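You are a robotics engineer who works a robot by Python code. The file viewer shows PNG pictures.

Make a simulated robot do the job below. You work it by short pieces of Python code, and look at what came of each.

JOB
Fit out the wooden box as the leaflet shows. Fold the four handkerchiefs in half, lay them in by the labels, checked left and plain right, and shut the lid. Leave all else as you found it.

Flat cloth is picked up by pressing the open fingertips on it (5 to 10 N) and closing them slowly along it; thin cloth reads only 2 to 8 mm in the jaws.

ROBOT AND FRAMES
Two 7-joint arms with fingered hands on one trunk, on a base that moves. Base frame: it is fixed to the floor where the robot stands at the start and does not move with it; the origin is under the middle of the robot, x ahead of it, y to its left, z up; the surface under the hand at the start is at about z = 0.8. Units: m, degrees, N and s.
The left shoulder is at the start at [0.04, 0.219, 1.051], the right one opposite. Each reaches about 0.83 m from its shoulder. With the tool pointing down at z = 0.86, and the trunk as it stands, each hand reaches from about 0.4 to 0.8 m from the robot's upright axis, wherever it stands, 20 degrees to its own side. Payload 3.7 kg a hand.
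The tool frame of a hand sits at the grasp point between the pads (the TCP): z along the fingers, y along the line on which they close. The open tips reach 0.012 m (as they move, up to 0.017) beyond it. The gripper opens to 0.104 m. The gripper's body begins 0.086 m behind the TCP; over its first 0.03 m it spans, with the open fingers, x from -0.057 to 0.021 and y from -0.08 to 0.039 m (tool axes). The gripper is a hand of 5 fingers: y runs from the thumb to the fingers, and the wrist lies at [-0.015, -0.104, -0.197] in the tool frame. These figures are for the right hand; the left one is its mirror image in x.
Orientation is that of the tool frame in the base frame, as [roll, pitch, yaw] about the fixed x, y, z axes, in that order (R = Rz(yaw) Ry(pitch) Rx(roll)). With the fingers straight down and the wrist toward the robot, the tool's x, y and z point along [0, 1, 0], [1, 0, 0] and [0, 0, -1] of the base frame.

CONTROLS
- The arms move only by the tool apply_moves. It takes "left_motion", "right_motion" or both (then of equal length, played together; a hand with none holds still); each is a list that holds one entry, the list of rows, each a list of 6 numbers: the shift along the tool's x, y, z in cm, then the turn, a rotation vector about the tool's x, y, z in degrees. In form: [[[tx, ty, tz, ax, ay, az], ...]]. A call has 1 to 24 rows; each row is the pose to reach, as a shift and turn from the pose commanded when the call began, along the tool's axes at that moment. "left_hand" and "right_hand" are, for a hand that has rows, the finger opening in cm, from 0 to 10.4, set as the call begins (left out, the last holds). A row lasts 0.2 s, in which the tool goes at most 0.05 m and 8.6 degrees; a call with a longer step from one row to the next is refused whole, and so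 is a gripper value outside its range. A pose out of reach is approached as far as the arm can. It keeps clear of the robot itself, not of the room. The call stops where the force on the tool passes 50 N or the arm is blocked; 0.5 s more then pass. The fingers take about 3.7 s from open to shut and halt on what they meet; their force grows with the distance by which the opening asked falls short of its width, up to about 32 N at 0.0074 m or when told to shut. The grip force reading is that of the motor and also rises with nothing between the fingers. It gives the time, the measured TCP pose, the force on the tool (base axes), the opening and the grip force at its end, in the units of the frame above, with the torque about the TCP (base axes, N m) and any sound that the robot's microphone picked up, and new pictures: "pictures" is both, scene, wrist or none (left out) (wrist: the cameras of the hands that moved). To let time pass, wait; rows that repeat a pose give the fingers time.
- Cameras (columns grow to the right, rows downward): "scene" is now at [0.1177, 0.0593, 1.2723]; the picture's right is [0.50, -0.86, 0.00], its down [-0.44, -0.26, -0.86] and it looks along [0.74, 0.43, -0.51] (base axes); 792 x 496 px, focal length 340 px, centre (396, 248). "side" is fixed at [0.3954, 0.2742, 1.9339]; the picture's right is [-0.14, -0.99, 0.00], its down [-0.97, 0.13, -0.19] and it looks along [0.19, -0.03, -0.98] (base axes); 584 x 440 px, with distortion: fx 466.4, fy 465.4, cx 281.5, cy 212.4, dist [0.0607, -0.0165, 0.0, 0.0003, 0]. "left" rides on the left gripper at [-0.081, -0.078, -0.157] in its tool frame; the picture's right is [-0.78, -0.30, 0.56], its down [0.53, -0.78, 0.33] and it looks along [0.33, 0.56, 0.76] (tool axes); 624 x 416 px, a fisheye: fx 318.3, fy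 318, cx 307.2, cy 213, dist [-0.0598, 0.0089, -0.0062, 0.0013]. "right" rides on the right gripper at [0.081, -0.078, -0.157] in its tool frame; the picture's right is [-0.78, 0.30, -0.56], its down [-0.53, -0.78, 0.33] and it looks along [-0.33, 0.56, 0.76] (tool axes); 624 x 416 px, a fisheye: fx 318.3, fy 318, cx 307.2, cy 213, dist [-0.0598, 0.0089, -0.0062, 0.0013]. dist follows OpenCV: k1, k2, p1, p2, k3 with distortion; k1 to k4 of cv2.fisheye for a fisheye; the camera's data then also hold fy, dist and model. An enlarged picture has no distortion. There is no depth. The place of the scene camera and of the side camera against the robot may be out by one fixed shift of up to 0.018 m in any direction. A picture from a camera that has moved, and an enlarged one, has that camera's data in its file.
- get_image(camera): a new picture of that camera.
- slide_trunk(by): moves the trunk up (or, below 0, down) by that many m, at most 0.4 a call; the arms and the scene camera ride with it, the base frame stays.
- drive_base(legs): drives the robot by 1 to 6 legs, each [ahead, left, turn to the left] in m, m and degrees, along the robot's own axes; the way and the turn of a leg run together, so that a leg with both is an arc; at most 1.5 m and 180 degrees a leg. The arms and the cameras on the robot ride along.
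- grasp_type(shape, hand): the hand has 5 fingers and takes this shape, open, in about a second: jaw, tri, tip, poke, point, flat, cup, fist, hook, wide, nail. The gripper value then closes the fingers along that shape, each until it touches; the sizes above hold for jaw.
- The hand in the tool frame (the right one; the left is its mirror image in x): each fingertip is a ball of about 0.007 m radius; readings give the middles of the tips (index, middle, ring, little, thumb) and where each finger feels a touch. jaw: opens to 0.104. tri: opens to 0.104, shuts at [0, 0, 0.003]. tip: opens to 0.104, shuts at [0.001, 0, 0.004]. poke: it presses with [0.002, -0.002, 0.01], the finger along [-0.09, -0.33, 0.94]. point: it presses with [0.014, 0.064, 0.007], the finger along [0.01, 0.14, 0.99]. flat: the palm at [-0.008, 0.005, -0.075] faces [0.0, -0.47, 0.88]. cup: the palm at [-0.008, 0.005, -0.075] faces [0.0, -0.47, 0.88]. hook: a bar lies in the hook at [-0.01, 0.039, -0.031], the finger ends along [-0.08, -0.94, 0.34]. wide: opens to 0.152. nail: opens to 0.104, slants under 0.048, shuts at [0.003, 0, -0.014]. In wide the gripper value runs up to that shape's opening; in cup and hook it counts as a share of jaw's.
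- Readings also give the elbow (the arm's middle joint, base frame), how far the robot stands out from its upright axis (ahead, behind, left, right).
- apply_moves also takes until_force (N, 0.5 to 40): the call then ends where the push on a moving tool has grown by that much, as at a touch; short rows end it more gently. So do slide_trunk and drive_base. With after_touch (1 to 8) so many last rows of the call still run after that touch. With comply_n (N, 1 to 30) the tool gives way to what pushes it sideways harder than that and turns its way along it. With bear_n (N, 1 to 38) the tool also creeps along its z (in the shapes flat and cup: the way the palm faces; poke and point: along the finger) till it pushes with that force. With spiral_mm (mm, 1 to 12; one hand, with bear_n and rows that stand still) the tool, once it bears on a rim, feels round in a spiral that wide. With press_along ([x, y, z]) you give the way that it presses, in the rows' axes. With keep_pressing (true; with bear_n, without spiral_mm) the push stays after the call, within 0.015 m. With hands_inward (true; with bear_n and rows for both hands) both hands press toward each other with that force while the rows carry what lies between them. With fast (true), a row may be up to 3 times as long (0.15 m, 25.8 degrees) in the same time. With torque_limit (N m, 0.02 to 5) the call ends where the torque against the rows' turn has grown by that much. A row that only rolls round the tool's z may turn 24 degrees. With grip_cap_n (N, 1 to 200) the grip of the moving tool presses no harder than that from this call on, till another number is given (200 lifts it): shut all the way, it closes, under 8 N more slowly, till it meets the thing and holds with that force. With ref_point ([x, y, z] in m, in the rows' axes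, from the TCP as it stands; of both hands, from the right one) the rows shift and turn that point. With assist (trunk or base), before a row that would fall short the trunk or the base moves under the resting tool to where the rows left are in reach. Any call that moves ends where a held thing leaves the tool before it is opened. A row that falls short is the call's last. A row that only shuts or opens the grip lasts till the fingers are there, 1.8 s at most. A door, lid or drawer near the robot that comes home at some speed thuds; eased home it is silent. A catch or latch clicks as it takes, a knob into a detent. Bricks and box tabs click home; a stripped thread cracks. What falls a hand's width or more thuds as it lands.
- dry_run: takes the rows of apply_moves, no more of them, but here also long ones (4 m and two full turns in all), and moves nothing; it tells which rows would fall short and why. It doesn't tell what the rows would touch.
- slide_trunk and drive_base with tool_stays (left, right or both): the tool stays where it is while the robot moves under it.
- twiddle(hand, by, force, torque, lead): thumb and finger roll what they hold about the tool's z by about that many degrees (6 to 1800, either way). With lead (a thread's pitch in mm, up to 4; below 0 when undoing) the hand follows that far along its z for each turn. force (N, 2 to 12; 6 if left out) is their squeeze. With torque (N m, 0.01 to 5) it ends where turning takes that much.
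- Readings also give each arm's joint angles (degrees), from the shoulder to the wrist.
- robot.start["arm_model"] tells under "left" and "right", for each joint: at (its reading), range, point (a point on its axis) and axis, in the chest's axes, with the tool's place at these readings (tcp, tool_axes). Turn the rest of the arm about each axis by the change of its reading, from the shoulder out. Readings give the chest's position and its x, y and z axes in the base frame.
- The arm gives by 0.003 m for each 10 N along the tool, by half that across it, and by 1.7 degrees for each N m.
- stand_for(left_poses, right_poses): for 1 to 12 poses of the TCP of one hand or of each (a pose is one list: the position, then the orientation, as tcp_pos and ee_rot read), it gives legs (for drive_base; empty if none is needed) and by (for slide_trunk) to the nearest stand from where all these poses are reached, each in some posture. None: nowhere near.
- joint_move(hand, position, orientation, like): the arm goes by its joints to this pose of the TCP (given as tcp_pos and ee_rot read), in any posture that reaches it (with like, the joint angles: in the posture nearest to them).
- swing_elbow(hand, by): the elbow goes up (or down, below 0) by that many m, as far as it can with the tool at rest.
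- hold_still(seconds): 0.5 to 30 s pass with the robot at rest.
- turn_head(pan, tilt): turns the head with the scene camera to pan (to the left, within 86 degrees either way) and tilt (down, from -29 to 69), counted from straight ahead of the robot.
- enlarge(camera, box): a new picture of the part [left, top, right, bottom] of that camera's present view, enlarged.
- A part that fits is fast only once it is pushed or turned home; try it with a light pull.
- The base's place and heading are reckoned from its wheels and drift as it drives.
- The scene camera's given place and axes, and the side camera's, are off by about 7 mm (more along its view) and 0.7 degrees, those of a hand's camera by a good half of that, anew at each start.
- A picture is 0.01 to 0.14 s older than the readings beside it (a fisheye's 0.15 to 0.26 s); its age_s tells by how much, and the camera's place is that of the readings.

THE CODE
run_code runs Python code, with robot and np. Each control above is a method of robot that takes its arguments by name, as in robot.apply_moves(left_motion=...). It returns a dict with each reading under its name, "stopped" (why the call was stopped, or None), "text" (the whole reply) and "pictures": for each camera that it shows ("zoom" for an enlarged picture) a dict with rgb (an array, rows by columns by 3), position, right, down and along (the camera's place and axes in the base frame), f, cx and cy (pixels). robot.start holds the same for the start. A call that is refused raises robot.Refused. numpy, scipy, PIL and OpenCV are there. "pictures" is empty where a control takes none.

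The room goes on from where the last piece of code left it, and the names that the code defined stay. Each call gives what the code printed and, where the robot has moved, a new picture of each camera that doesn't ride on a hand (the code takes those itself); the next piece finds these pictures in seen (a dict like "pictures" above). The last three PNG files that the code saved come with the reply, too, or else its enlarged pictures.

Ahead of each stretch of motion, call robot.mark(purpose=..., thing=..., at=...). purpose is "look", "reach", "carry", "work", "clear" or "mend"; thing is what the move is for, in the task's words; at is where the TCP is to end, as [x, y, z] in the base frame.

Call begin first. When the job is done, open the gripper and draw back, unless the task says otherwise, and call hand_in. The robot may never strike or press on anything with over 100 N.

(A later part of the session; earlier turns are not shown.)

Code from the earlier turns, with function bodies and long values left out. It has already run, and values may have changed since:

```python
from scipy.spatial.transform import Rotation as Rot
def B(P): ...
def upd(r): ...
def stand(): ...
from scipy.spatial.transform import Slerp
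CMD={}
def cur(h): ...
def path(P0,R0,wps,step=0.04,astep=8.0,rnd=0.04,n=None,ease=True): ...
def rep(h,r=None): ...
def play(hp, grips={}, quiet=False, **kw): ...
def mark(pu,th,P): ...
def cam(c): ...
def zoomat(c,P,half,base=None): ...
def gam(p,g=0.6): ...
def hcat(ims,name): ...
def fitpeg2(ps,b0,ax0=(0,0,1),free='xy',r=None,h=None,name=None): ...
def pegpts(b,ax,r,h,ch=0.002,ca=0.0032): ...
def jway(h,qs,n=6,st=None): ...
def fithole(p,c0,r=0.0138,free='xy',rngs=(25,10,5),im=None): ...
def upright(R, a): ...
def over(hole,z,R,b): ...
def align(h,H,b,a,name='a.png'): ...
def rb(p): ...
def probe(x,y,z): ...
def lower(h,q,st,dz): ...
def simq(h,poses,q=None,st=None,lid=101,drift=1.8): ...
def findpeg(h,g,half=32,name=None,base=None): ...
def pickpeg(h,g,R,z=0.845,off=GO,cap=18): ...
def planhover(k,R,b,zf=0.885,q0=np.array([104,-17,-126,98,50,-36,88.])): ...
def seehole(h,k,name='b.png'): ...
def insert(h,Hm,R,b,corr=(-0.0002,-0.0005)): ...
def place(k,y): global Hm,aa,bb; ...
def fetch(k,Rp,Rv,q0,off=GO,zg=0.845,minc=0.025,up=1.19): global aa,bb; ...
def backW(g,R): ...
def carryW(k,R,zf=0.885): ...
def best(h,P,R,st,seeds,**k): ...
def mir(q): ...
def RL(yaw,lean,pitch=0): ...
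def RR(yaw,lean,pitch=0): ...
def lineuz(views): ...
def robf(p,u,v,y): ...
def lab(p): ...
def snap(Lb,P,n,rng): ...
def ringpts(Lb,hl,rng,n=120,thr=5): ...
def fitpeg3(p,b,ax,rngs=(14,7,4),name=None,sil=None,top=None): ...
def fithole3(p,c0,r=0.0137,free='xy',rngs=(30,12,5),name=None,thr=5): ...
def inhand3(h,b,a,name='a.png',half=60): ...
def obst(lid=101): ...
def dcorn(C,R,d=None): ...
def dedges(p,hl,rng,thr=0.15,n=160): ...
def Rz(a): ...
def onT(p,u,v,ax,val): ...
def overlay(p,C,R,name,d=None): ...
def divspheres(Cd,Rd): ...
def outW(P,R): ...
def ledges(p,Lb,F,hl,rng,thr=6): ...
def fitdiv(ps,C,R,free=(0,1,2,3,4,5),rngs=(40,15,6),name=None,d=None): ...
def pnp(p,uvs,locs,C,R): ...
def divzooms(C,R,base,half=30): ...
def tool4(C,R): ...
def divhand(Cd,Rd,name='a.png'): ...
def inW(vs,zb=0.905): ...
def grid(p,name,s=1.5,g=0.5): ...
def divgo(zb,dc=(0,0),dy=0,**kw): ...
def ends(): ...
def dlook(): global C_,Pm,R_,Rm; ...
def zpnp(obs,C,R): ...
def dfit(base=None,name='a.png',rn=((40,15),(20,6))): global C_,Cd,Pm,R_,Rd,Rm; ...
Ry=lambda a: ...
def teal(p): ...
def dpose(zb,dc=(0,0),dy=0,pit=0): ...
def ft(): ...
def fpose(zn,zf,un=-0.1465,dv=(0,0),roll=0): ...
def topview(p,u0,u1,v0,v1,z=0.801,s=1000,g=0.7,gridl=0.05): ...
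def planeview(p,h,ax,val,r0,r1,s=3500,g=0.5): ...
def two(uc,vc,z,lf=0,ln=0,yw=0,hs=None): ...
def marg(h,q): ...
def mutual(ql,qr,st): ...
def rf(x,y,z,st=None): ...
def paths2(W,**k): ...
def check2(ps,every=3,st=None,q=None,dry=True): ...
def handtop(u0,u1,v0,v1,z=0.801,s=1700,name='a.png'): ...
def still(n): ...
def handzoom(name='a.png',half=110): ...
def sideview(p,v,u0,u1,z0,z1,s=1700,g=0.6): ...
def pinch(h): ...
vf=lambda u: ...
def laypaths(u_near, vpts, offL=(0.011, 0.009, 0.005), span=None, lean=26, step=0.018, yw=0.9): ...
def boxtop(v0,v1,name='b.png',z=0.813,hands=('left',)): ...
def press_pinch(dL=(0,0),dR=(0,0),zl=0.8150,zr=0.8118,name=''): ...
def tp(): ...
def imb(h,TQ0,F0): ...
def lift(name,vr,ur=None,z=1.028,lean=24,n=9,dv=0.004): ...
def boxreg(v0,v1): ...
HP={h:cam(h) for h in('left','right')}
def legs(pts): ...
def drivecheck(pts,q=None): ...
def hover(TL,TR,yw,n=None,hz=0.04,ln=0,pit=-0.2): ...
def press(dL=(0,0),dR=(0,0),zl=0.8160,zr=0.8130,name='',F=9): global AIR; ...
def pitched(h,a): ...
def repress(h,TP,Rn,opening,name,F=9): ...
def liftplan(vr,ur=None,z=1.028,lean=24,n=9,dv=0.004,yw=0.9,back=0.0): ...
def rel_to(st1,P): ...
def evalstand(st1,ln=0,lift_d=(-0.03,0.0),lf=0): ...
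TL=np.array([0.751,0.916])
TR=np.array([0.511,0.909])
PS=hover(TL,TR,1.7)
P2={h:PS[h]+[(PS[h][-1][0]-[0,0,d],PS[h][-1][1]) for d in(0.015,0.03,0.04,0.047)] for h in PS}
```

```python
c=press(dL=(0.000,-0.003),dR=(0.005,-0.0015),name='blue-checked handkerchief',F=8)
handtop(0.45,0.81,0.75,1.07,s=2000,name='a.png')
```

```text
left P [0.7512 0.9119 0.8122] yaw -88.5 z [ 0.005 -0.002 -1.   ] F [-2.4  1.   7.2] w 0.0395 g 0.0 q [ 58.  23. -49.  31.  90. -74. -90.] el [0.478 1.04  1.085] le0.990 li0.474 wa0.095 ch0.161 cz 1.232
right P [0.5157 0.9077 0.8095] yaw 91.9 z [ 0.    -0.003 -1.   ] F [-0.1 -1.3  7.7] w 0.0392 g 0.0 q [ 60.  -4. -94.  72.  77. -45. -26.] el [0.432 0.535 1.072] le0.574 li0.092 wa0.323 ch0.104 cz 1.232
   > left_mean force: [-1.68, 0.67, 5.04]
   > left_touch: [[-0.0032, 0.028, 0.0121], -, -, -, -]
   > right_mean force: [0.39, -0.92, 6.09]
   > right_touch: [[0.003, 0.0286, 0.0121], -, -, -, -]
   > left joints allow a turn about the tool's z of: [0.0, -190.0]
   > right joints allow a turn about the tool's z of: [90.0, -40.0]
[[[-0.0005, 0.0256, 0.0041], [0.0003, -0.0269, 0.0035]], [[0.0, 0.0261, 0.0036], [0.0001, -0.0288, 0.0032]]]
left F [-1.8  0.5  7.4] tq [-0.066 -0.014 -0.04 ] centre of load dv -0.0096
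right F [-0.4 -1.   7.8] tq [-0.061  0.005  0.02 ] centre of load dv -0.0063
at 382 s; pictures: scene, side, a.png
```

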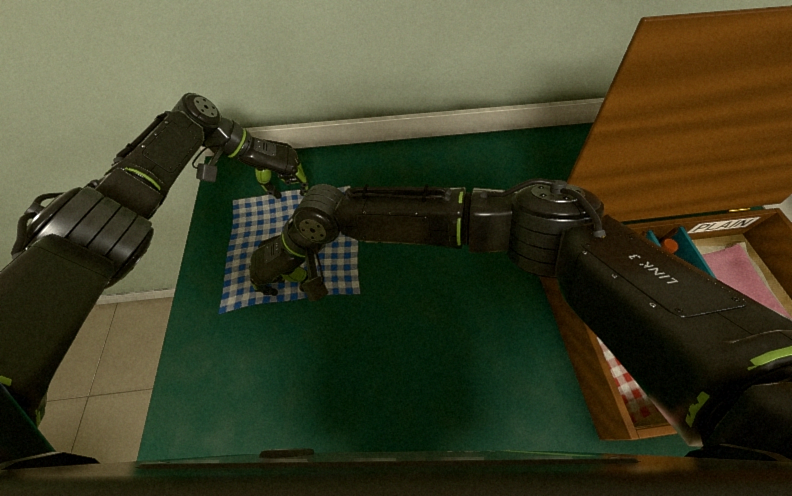

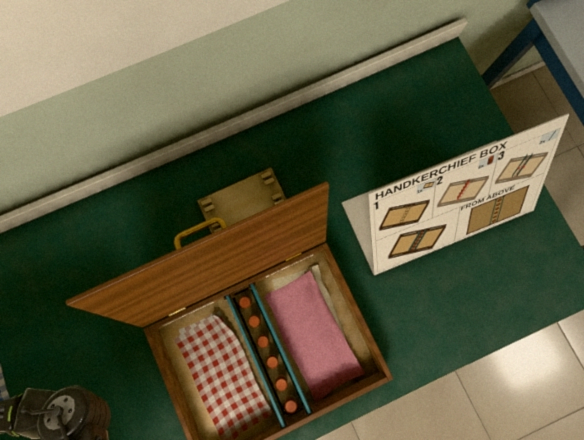

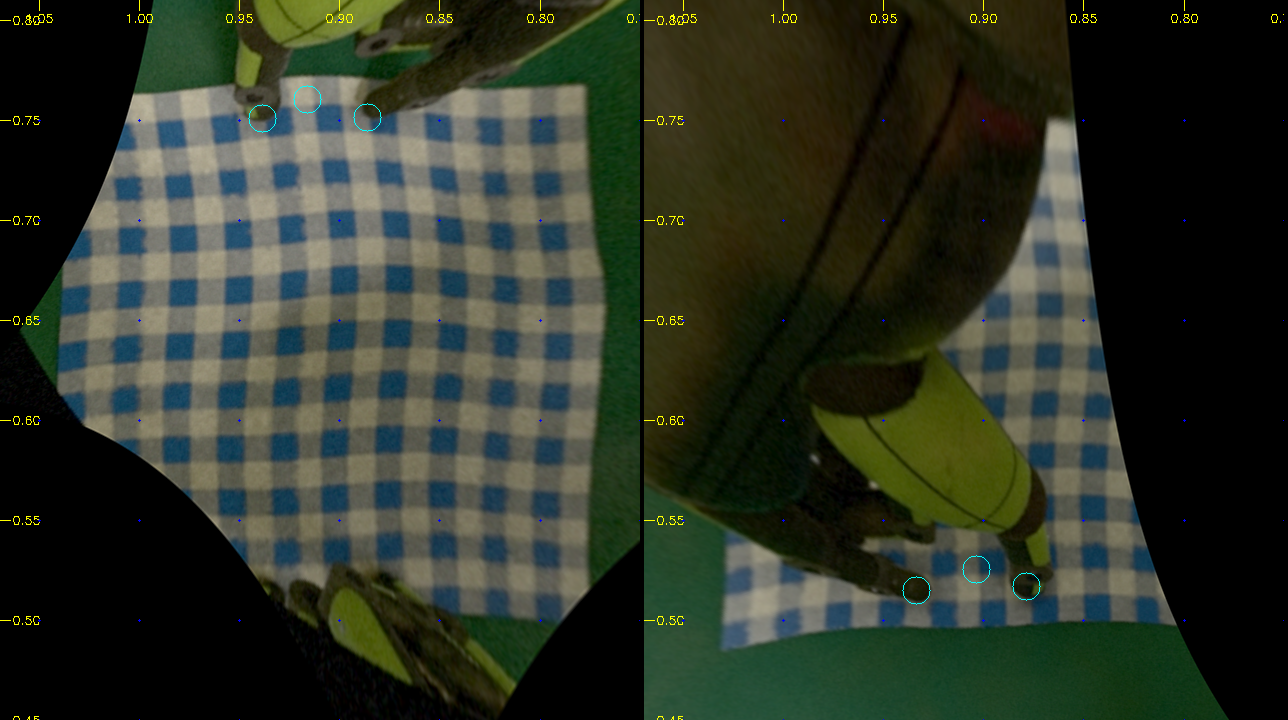

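```python
mark('work','pinch up the blue-checked handkerchief',cur('left')[0])
r=play(still(6),{'left':0,'right':0},bear_n=8,grip_cap_n=7); tp()
handtop(0.45,0.81,0.75,1.07,s=2000,name='a.png')
hcat([gam(zoomat('left',B(pinch('left')),40,HP['left']),0.6),gam(zoomat('right',B(pinch('right')),40,HP['right']),0.6)],'b.png')
```

```text
left P [0.7521 0.9102 0.8113] yaw -88.5 z [ 0.005 -0.002 -1.   ] F [-0.8  0.2  7.7] w 0.0119 g 7.0 q [ 58.  22. -49.  30.  90. -74. -91.] el [0.479 1.036 1.086] le0.987 li0.473 wa0.094 ch0.160 cz 1.232
right P [0.5163 0.9046 0.809 ] yaw 91.7 z [ 0.    -0.012 -1.   ] F [-0.3 -5.3  8.7] w 0.0063 g 7.1 q [ 60.  -4. -94.  72.  77. -45. -26.] el [0.433 0.535 1.073] le0.573 li0.090 wa0.323 ch0.104 cz 1.232
   > left_mean force: [-0.6, -0.71, 8.5]
   > left_touch: [[-0.004, 0.0108, 0.0117], -, -, -, -]
   > right_mean force: [1.22, -4.82, 8.28]
   > right_touch: [-, -, -, -, [0.0041, -0.0241, 0.0124]]
   > left joints allow a turn about the tool's z of: [0.0, -180.0]
   > right joints allow a turn about the tool's z of: [90.0, -40.0]
[[[-0.0012, 0.0104, 0.0029], [-0.0002, -0.0071, 0.0015]], [[0.0027, -0.005, 0.0006], [0.0002, -0.0203, 0.003]]]
at 386 s; pictures: scene, side, a.png, b.png
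```

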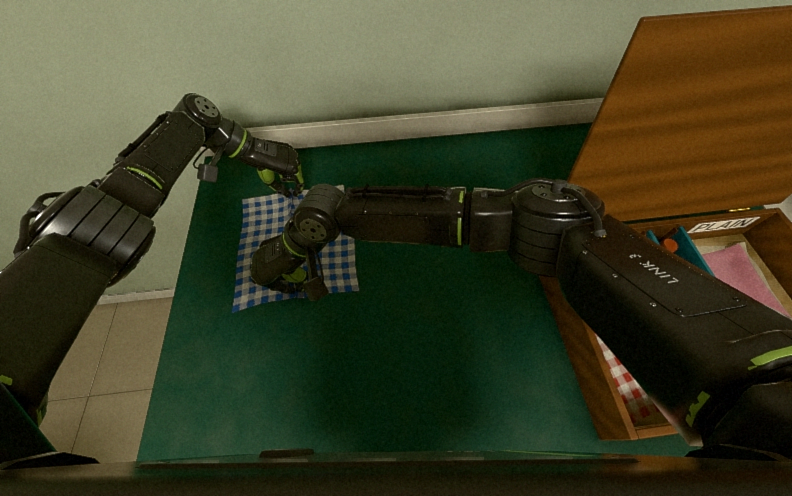

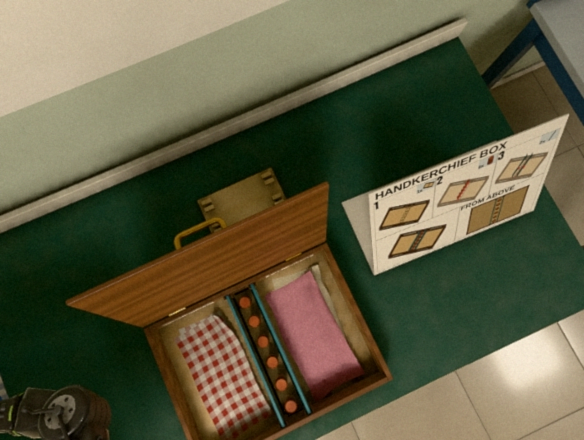

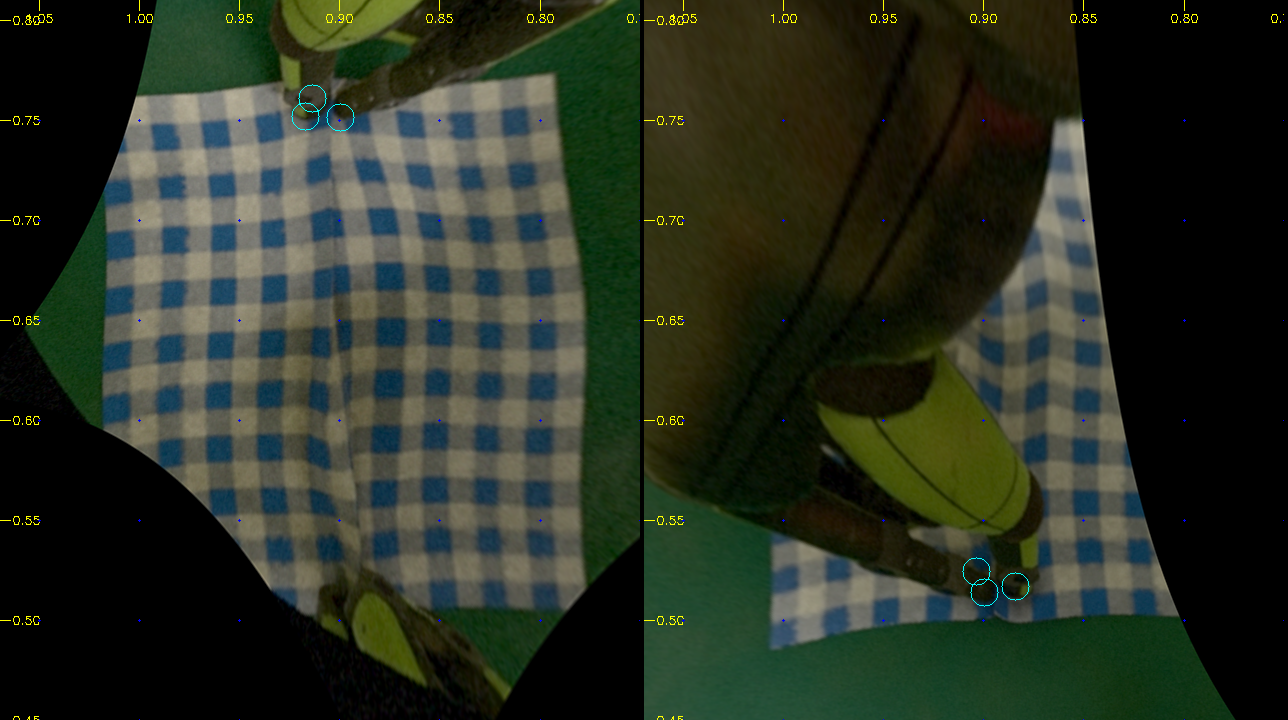

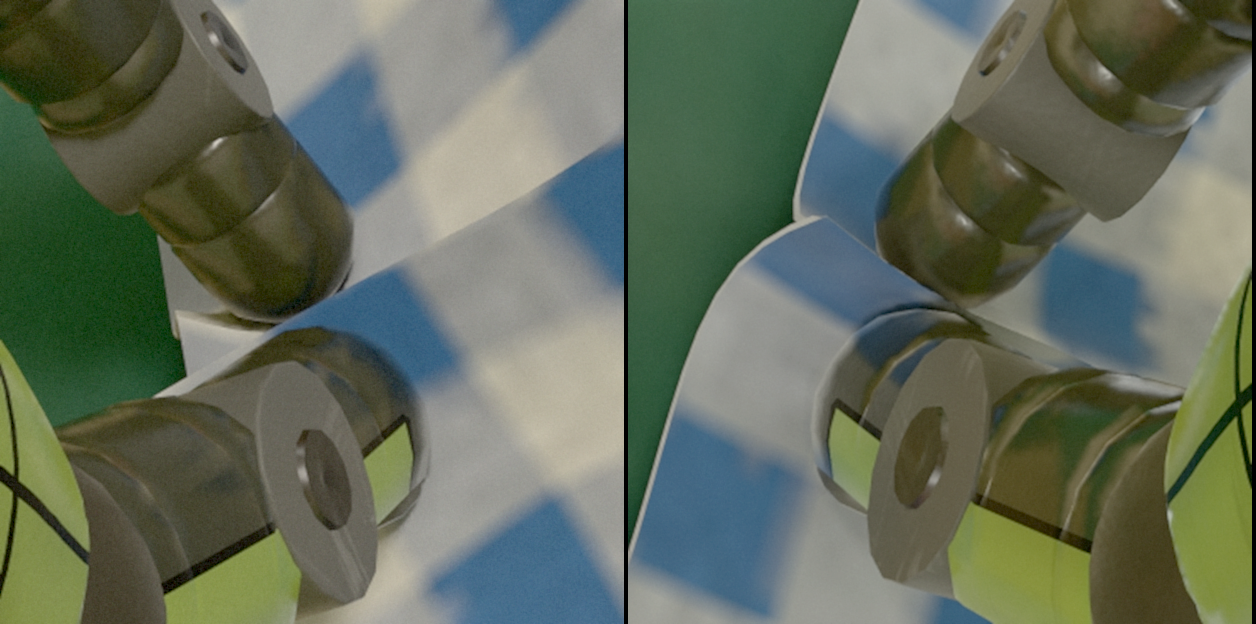

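```python
def liftplan2(vr,ur,z=1.028,lean=24,n=11,dv=0.008,yw=1.4):
    CMD.clear(); pr,pl=pinch('right'),pinch('left'); span=np.linalg.norm((pl-pr)[:2]); PS={}
    d=np.array([span-0.001,dv,0.005])
    for h in('left','right'):
        P,R=cur(h); loc=R.T@(pinch(h)-P); Rn=RL(-90+yw,lean) if h=='left' else RR(90+yw,0)
        p=np.array([ur,vr,z])+(d if h=='left' else 0)-Rn@loc
        Rm=Slerp([0,1],Rot.from_matrix([R,Rn]))(0.55).as_matrix()
        mid=P+np.r_[(p-P)[:2]*0.12,0.13]
        PS[h]=[(P+[0,0,dd],R) for dd in(0.001,0.003,0.007,0.015)]+path(P+[0,0,0.015],R,[(P+[0,0,0.05],R),(mid,Rm),(p,Rn)],n=n,step=0.03)
    return PS
print(pinch('right'),pinch('left'))
for vr,ur in[(0.88,0.45),(0.80,0.445),(0.77,0.44)]:
    PS=liftplan2(vr,ur); print(vr,ur); q=check2(PS,every=5,dry=False)
```

```text
[0.5152 0.8919 0.8074] [0.7515 0.9085 0.8091]
0.88 0.45
4 l [57, 25, -45, 37, 87, -77, -86] e0.000 le0.986 li0.472 wa0.094 ch0.165 | r [59, -3, -89, 75, 74, -51, -24] e0.000 le0.569 li0.089 wa0.323 ch0.105 mu0.112
9 l [52, 40, -41, 77, 83, -74, -67] e0.000 le0.965 li0.444 wa0.132 ch0.195 | r [67, -1, -82, 90, 74, -62, -12] e0.000 le0.556 li0.071 wa0.339 ch0.124 mu0.073
14 l [51, 50, -38, 104, 81, -72, -51] e0.000 le0.940 li0.405 wa0.194 ch0.217 | r [74, 0, -77, 104, 76, -70, 2] e0.000 le0.550 li0.063 wa0.381 ch0.091 mu0.045
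min {'left': 'le0.940 li0.405 wa0.094 ch0.160', 'right': 'le0.550 li0.063 wa0.323 ch0.091'} mutual 0.045 err 0.0001
0.8 0.445
4 l [57, 25, -45, 38, 87, -77, -85] e0.000 le0.986 li0.472 wa0.094 ch0.166 | r [60, -3, -89, 76, 74, -51, -24] e0.000 le0.569 li0.088 wa0.323 ch0.106 mu0.112
9 l [52, 39, -42, 81, 81, -73, -62] e0.000 le0.939 li0.417 wa0.138 ch0.193 | r [68, 3, -81, 95, 75, -63, -11] e0.000 le0.532 li0.062 wa0.343 ch0.133 mu0.069
14 l [56, 40, -45, 105, 72, -72, -40] e0.000 le0.860 li0.327 wa0.199 ch0.197 | r [73, 15, -75, 116, 80, -70, 0] e0.000 le0.475 li0.064 wa0.393 ch0.095 mu0.045
min {'left': 'le0.860 li0.327 wa0.094 ch0.160', 'right': 'le0.475 li0.058 wa0.323 ch0.095'} mutual 0.045 err 0.0001
0.77 0.44
4 l [57, 25, -45, 38, 87, -78, -85] e0.000 le0.986 li0.472 wa0.094 ch0.166 | r [60, -3, -89, 76, 74, -51, -24] e0.000 le0.569 li0.088 wa0.323 ch0.106 mu0.112
9 l [52, 38, -43, 84, 80, -72, -59] e0.000 le0.925 li0.403 wa0.143 ch0.192 | r [68, 6, -81, 98, 75, -63, -10] e0.000 le0.520 li0.060 wa0.347 ch0.135 mu0.067
14 l [58, 36, -48, 105, 68, -72, -36] e0.000 le0.830 li0.296 wa0.204 ch0.190 | r [73, 21, -74, 121, 81, -70, -1] e0.000 le0.450 li0.076 wa0.398 ch0.093 mu0.045
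min {'left': 'le0.830 li0.296 wa0.094 ch0.160', 'right': 'le0.450 li0.059 wa0.323 ch0.093'} mutual 0.045 err 0.0002
at 386 s; pictures: none, as the robot has not moved
```

```python
PS=liftplan2(0.78,0.44)
mark('work','fold the blue-checked handkerchief',PS['left'][-1][0])
r=play(PS,grip_cap_n=9); tp()
HP.update({h:cam(h) for h in('left','right')}); hcat([gam(HP['left'],0.7),gam(HP['right'],0.7)],'a.png')
a,b=pinch('right'),pinch('left'); print(a,b)
hcat([gam(zoomat('left',B(b+[0.005,0,-0.1]),50,HP['left']),0.6),gam(zoomat('right',B(a+[-0.015,0,-0.1]),50,HP['right']),0.6)],'b.png')
```

```text
left P [0.6758 0.7915 1.029 ] yaw -88.5 z [ 0.4    0.016 -0.916] F [-2.5  1.2  0.1] w 0.0105 g 8.9 q [ 58.  38. -49. 105.  70. -71. -37.] el [0.452 1.118 1.107] le0.840 li0.306 wa0.203 ch0.195 cz 1.233
right P [0.4401 0.7927 1.0257] yaw 91.7 z [-0.     0.003 -1.   ] F [ 1.1 -0.2 -0.2] w 0.0 g 8.7 q [ 78.  21. -81. 120.  83. -63.   0.] el [0.445 0.399 1.176] le0.453 li0.073 wa0.399 ch0.091 cz 1.233
   > left joints allow a turn about the tool's z of: [160.0, -80.0]
   > right joints allow a turn about the tool's z of: [150.0, -180.0]
[[[-0.0013, 0.008, 0.0019], [-0.0018, -0.0056, 0.001]], [[0.0027, -0.005, 0.0006], [-0.0001, -0.0179, 0.0038]]]
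[0.4391 0.7812 1.0235] [0.675  0.7903 1.027 ]
at 391 s; pictures: scene, side, a.png, b.png
```

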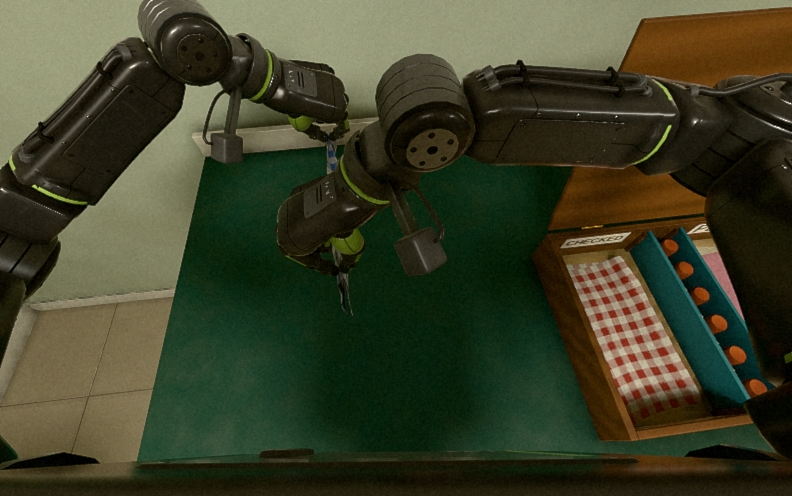

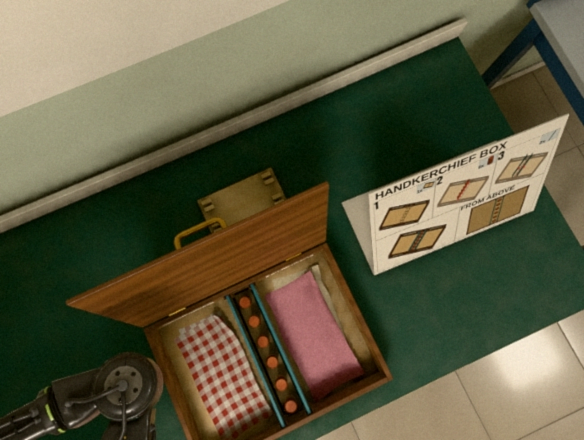

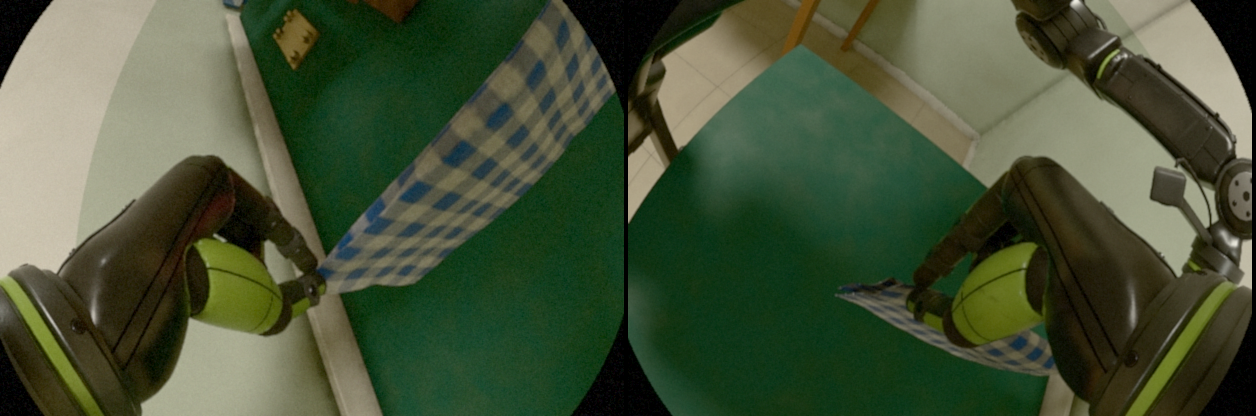

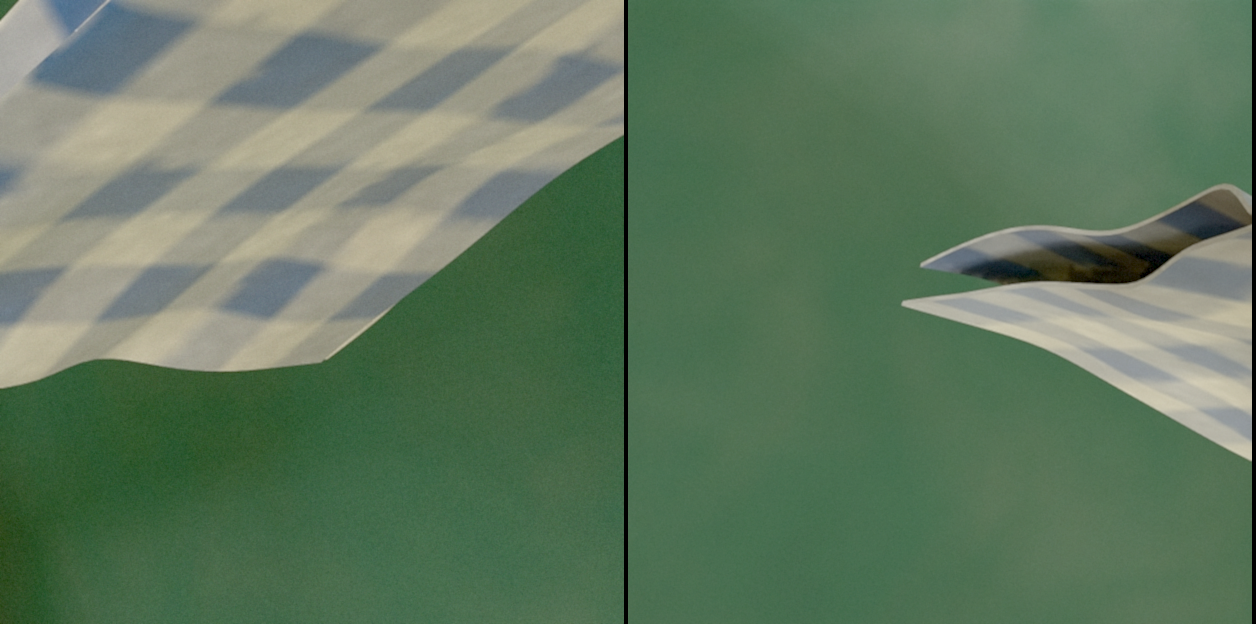

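```python
a,b=pinch('right'),pinch('left'); SPAN=float(np.linalg.norm((b-a)[:2])); print(SPAN,stand()); st0=stand()
st1=(-0.036,0.385,-6.4,st0[3]); print(rel_to(st1,a),rel_to(st1,b))
for wp in[(-0.036,0.62,-6.4),(-0.036,0.55,-6.4),(-0.036,0.5,-6.4)]: drivecheck([wp,st1[:3]])
PS={}
for h in('left','right'):
    P,R=cur(h); loc=R.T@(pinch(h)-P); P1=rel_to(st1,P); R1=Rz(st1[2]-st0[2])@R; Rn=RL(-90+1.4,27) if h=='left' else RR(91.4,0)
    W=[(np.array([0.261,v,z+0.004])+([SPAN,0.009,0.005] if h=='left' else 0)-Rn@loc,Rn) for v,z in[(0.415,0.985),(0.43,0.947),(0.42,0.928),(0.337,0.840),(0.300,0.830)]]
    PS[h]=path(P1,R1,W,step=0.018,rnd=0.012,n=16)
check2(PS,every=4,st=st1,dry=False)
```

```text
0.23600783307169637 (np.float64(0.14686981736847204), np.float64(0.747084270177168), np.float64(-6.396067246191867), np.float64(1.2329000000000003))
[0.2563 0.4191 1.0235] [0.4921 0.4282 1.027 ]
{'lleaf': 0.48, 'llid': 0.046, 'lwall': 0.203, 'lchest': 0.195, 'rleaf': 0.28, 'rlid': 0.073, 'rwall': 0.399, 'rchest': 0.091}
{'lleaf': 0.48, 'llid': 0.046, 'lwall': 0.203, 'lchest': 0.195, 'rleaf': 0.28, 'rlid': 0.073, 'rwall': 0.399, 'rchest': 0.091}
{'lleaf': 0.48, 'llid': 0.046, 'lwall': 0.203, 'lchest': 0.195, 'rleaf': 0.28, 'rlid': 0.073, 'rwall': 0.399, 'rchest': 0.091}
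3 l [51, 41, -53, 105, 64, -60, -40] e0.000 le0.482 li0.034 wa0.386 ch0.195 | r [71, 20, -85, 117, 75, -59, -2] e0.000 le0.270 li0.232 wa0.577 ch0.094 mu0.040
7 l [48, 36, -57, 100, 58, -54, -40] e0.000 le0.451 li0.024 wa0.386 ch0.180 | r [65, 25, -88, 116, 71, -55, -9] e0.000 le0.267 li0.222 wa0.577 ch0.097 mu0.039
11 l [46, 28, -62, 92, 51, -49, -38] e0.000 le0.403 li0.015 wa0.386 ch0.156 | r [58, 33, -90, 115, 70, -51, -19] e0.000 le0.279 li0.213 wa0.577 ch0.108 mu0.040
15 l [46, 20, -65, 84, 46, -47, -36] e0.000 le0.352 li0.011 wa0.386 ch0.132 | r [55, 41, -89, 115, 74, -48, -30] e0.000 le0.289 li0.211 wa0.577 ch0.122 mu0.040
min {'left': 'le0.352 li0.011 wa0.386 ch0.132', 'right': 'le0.267 li0.211 wa0.577 ch0.092'} mutual 0.039 err 0.0000
at 391 s; pictures: none, as the robot has not moved
```

```python
mark('carry','blue-checked handkerchief to the CHECKED compartment',[0.26,0.42,1.025])
r=upd(robot.drive_base(legs=legs([(-0.036,0.56,-6.4),(-0.038,0.38,-6.4)]))); CMD.clear()
print(r['stopped'],stand()); 
for h in('left','right'): rep(h)
print(pinch('right'),pinch('left'))
boxreg(0.2,0.52); hcat([gam(HP['left'],0.7),gam(HP['right'],0.7)],'b.png')
```

```text
None (np.float64(-0.03310517650919281), np.float64(0.38648712434995197), np.float64(-6.772057027835909), np.float64(1.2331000000000003))
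left P [0.4964 0.4277 1.0291] yaw -88.9 z [ 0.4    0.014 -0.916] F [-2.3  0.9  0.2] w 0.0105 g 9.0 q [ 58.  38. -49. 105.  70. -71. -37.] el [0.275 0.756 1.107] le0.478 li0.044 wa0.383 ch0.195 cz 1.233
right P [0.261  0.4304 1.0259] yaw 91.0 z [ 0.002  0.009 -1.   ] F [ 1.1 -0.3  0.3] w 0.0 g 9.2 q [ 78.  21. -80. 121.  83. -63.   0.] el [0.262 0.036 1.175] le0.279 li0.245 wa0.580 ch0.090 cz 1.233
[0.2598 0.4189 1.0236] [0.4956 0.4265 1.0271]
at 395 s; pictures: scene, side, a.png, c.png, b.png
```

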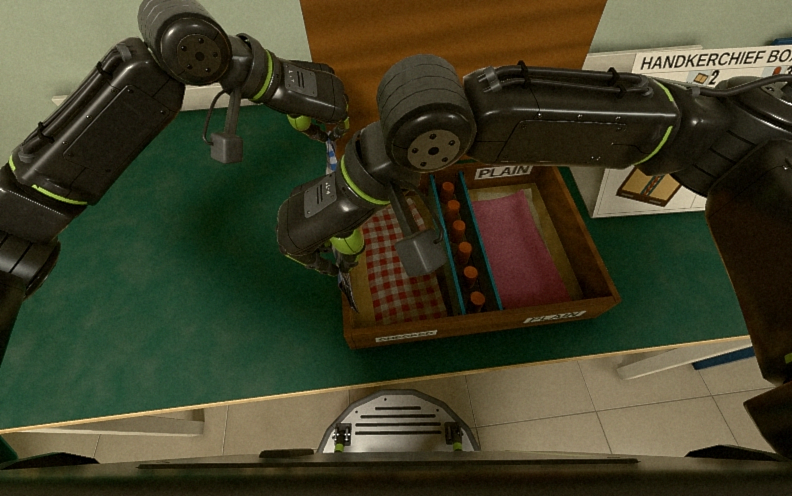

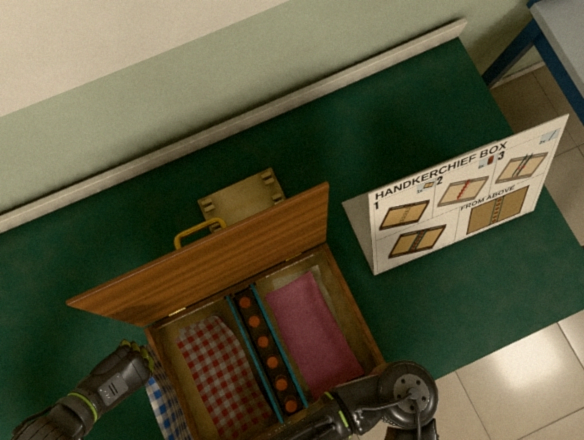

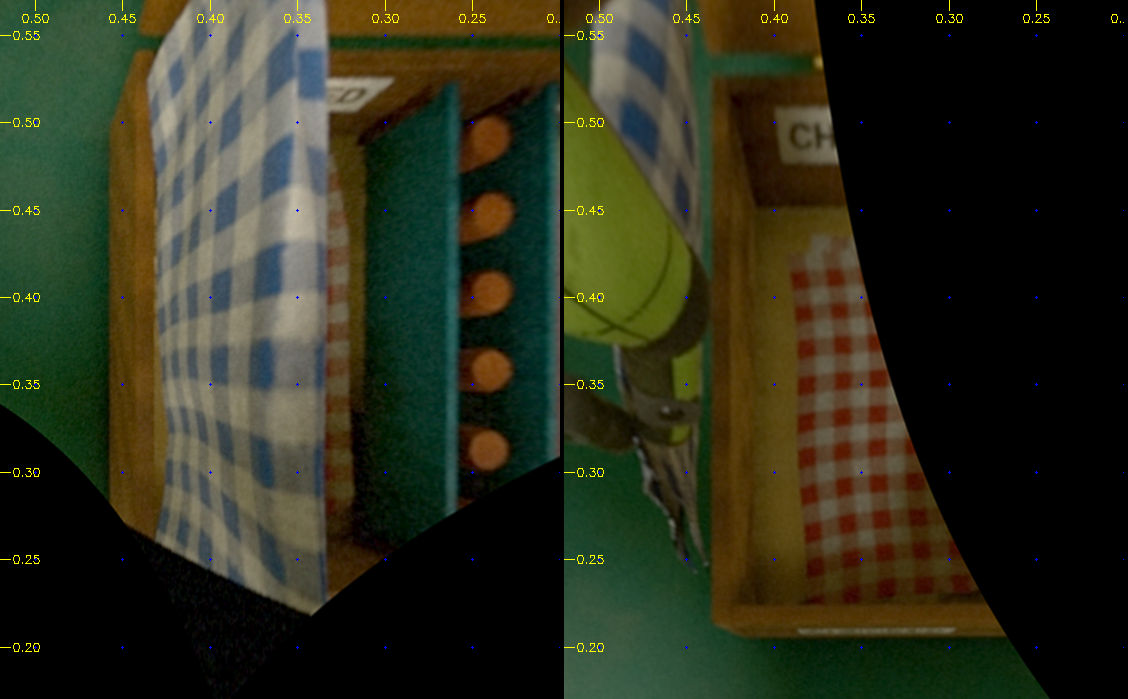

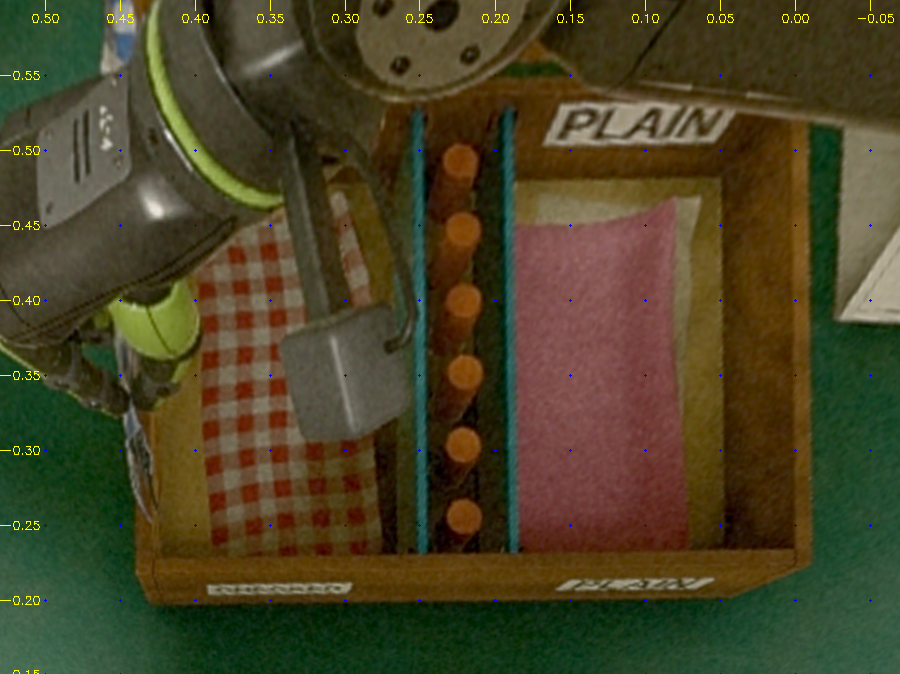

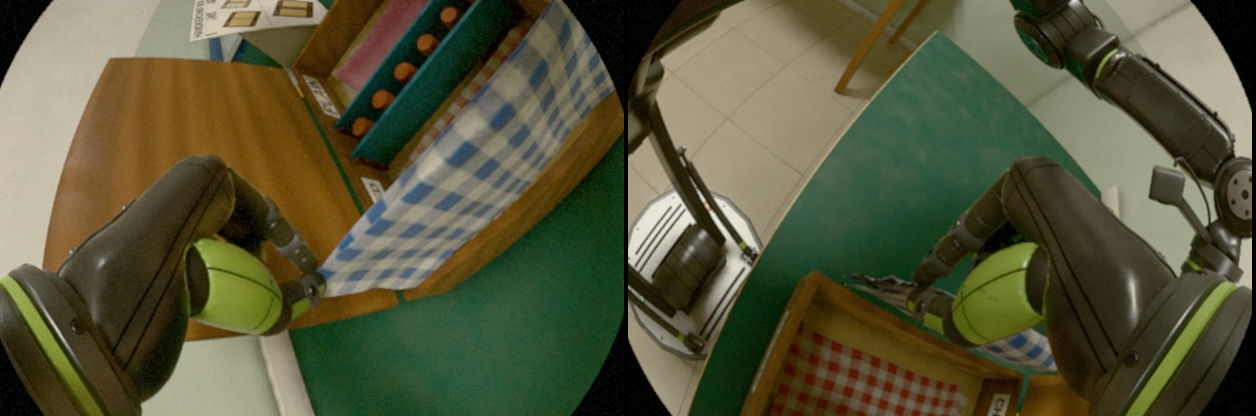

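```python
print(stand(),pinch('right'),pinch('left'),SPAN)
PS=laypaths(0.2590,[(0.394,1.022),(0.394,0.985),(0.410,0.953)],offL=(0.011,0.008,0.005),span=SPAN,lean=27,yw=1.2)
check2(PS,every=3,dry=False)
mark('carry','blue-checked handkerchief into the CHECKED compartment',[0.259,0.294,0.835])
r=play(PS); print(pinch('right'),pinch('left'))
HP.update({h:cam(h) for h in('left','right')}); hcat([gam(HP['left'],0.6),gam(HP['right'],0.6)],'a.png')
a,b=pinch('right'),pinch('left')
hcat([gam(zoomat('left',B(b+[0.005,0,-0.1]),50,HP['left']),0.5),gam(zoomat('right',B(a+[-0.015,0,-0.1]),50,HP['right']),0.5)],'b.png')
```

```text
(np.float64(-0.03310517650919281), np.float64(0.38648712434995197), np.float64(-6.772057027835909), np.float64(1.2331000000000003)) [0.2598 0.4189 1.0236] [0.4956 0.4265 1.0271] 0.23600783307169637
2 l [56, 37, -53, 106, 63, -66, -34] e0.000 le0.454 li0.045 wa0.388 ch0.190 | r [75, 25, -81, 123, 82, -62, -3] e0.000 le0.277 li0.242 wa0.580 ch0.092 mu0.040
5 l [52, 39, -55, 105, 61, -60, -37] e0.000 le0.463 li0.036 wa0.388 ch0.191 | r [70, 23, -85, 120, 75, -60, -4] e0.000 le0.269 li0.233 wa0.580 ch0.091 mu0.040
6 l [51, 40, -56, 105, 62, -59, -38] e0.000 le0.466 li0.035 wa0.388 ch0.192 | r [69, 23, -85, 119, 74, -59, -4] e0.000 le0.268 li0.232 wa0.580 ch0.091 mu0.040
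min {'left': 'le0.454 li0.035 wa0.385 ch0.189', 'right': 'le0.268 li0.232 wa0.580 ch0.091'} mutual 0.040 err 0.0000
left P [0.496  0.4206 0.9599] yaw -88.8 z [ 0.457  0.006 -0.889] F [-2.3  1.   0.6] w 0.0105 g 9.3 q [ 49.  38. -53. 105.  60. -61. -39.] el [0.253 0.759 1.074] le0.466 li0.035 wa0.387 ch0.187 cz 1.233
right P [0.2604 0.4227 0.9551] yaw 91.1 z [ 0.    -0.003 -1.   ] F [ 0.7 -0.3  0.1] w 0.0 g 9.3 q [ 70.  23. -86. 119.  74. -58.  -4.] el [0.246 0.028 1.133] le0.270 li0.231 wa0.580 ch0.091 cz 1.233
   > left joints allow a turn about the tool's z of: [180.0, -70.0]
   > right joints allow a turn about the tool's z of: [150.0, -180.0]
[0.2593 0.4112 0.9529] [0.4953 0.4194 0.9579]
at 397 s; pictures: scene, side, a.png, b.png
```

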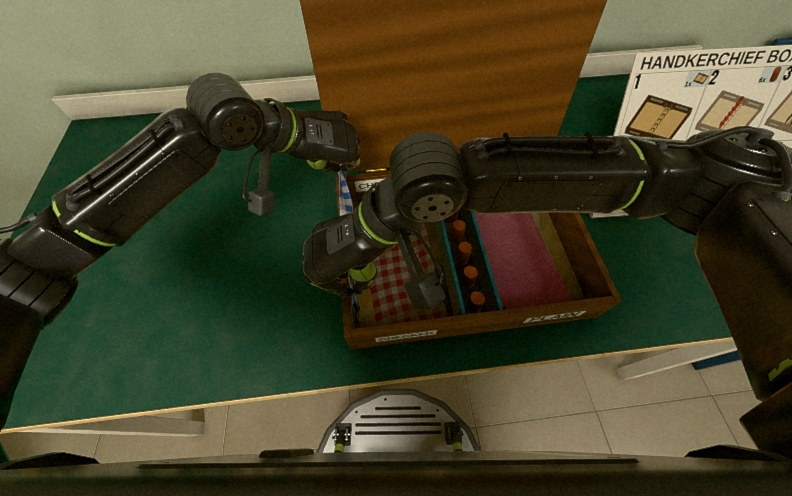

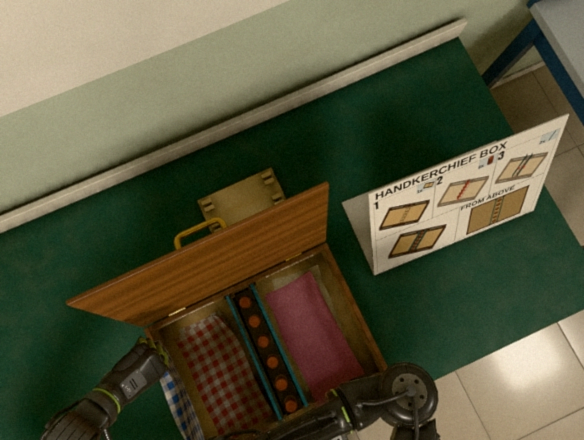

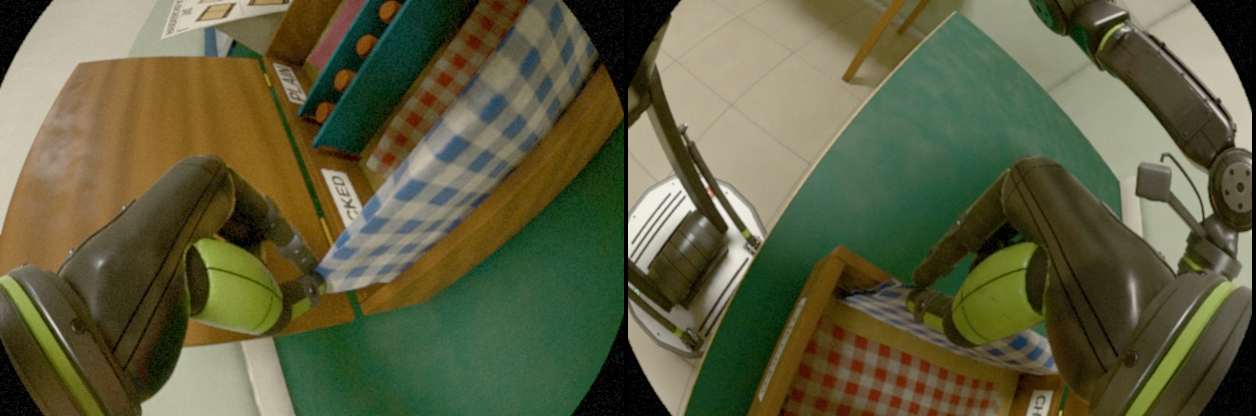

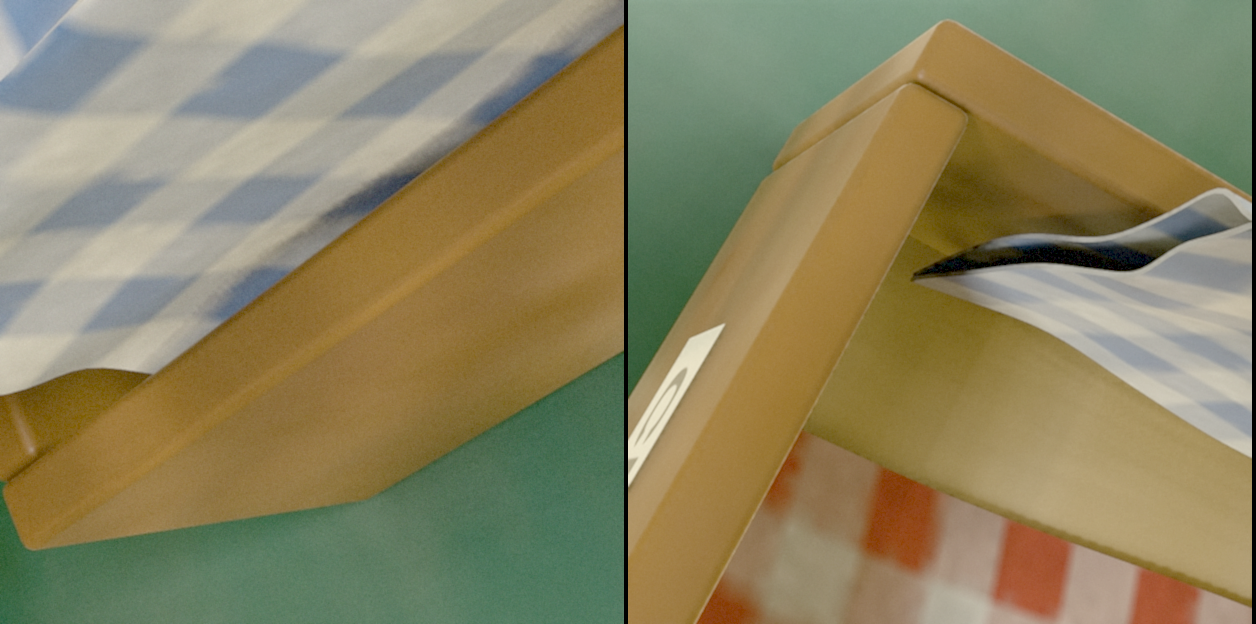

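```python
PS=laypaths(0.2590,[(0.402,0.934),(0.326,0.847),(0.292,0.836)],offL=(0.011,0.008,0.005),span=SPAN,lean=28,yw=1.2)
check2(PS,every=4,dry=False)
r=play(PS); print(pinch('right'),pinch('left'))
HP.update({h:cam(h) for h in('left','right')}); hcat([gam(HP['left'],0.6),gam(HP['right'],0.6)],'a.png')
boxtop(0.23,0.45,'b.png',z=0.817)
```

```text
3 l [47, 33, -58, 100, 53, -55, -37] e0.000 le0.427 li0.027 wa0.389 ch0.169 | r [64, 30, -88, 119, 71, -54, -12] e0.000 le0.273 li0.223 wa0.580 ch0.095 mu0.038
7 l [45, 25, -63, 91, 46, -49, -35] e0.000 le0.380 li0.018 wa0.389 ch0.145 | r [57, 38, -90, 117, 72, -50, -23] e0.000 le0.291 li0.214 wa0.580 ch0.108 mu0.038
10 l [46, 19, -65, 85, 43, -47, -34] e0.000 le0.341 li0.015 wa0.389 ch0.128 | r [55, 44, -89, 116, 75, -48, -32] e0.000 le0.291 li0.213 wa0.580 ch0.119 mu0.038
min {'left': 'le0.341 li0.015 wa0.389 ch0.128', 'right': 'le0.269 li0.213 wa0.580 ch0.091'} mutual 0.038 err 0.0000
left P [0.4952 0.3008 0.8428] yaw -88.9 z [ 0.471  0.009 -0.882] F [-2.2  1.1  0.4] w 0.0105 g 8.6 q [ 44.  18. -61.  85.  42. -49. -36.] el [0.255 0.653 1.017] le0.340 li0.016 wa0.389 ch0.122 cz 1.233
right P [0.2601 0.3023 0.8384] yaw 91.1 z [ 0. -0. -1.] F [ 0.7 -0.3  0.1] w 0.0 g 9.1 q [ 59.  44. -94. 116.  76. -44. -30.] el [ 0.161 -0.062  1.108] le0.290 li0.213 wa0.580 ch0.119 cz 1.233
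   > left joints allow a turn about the tool's z of: [130.0, -70.0]
   > right joints allow a turn about the tool's z of: [150.0, -190.0]
[0.259  0.2908 0.8362] [0.4946 0.2996 0.8408]
at 401 s; pictures: scene, side, a.png, b.png
```

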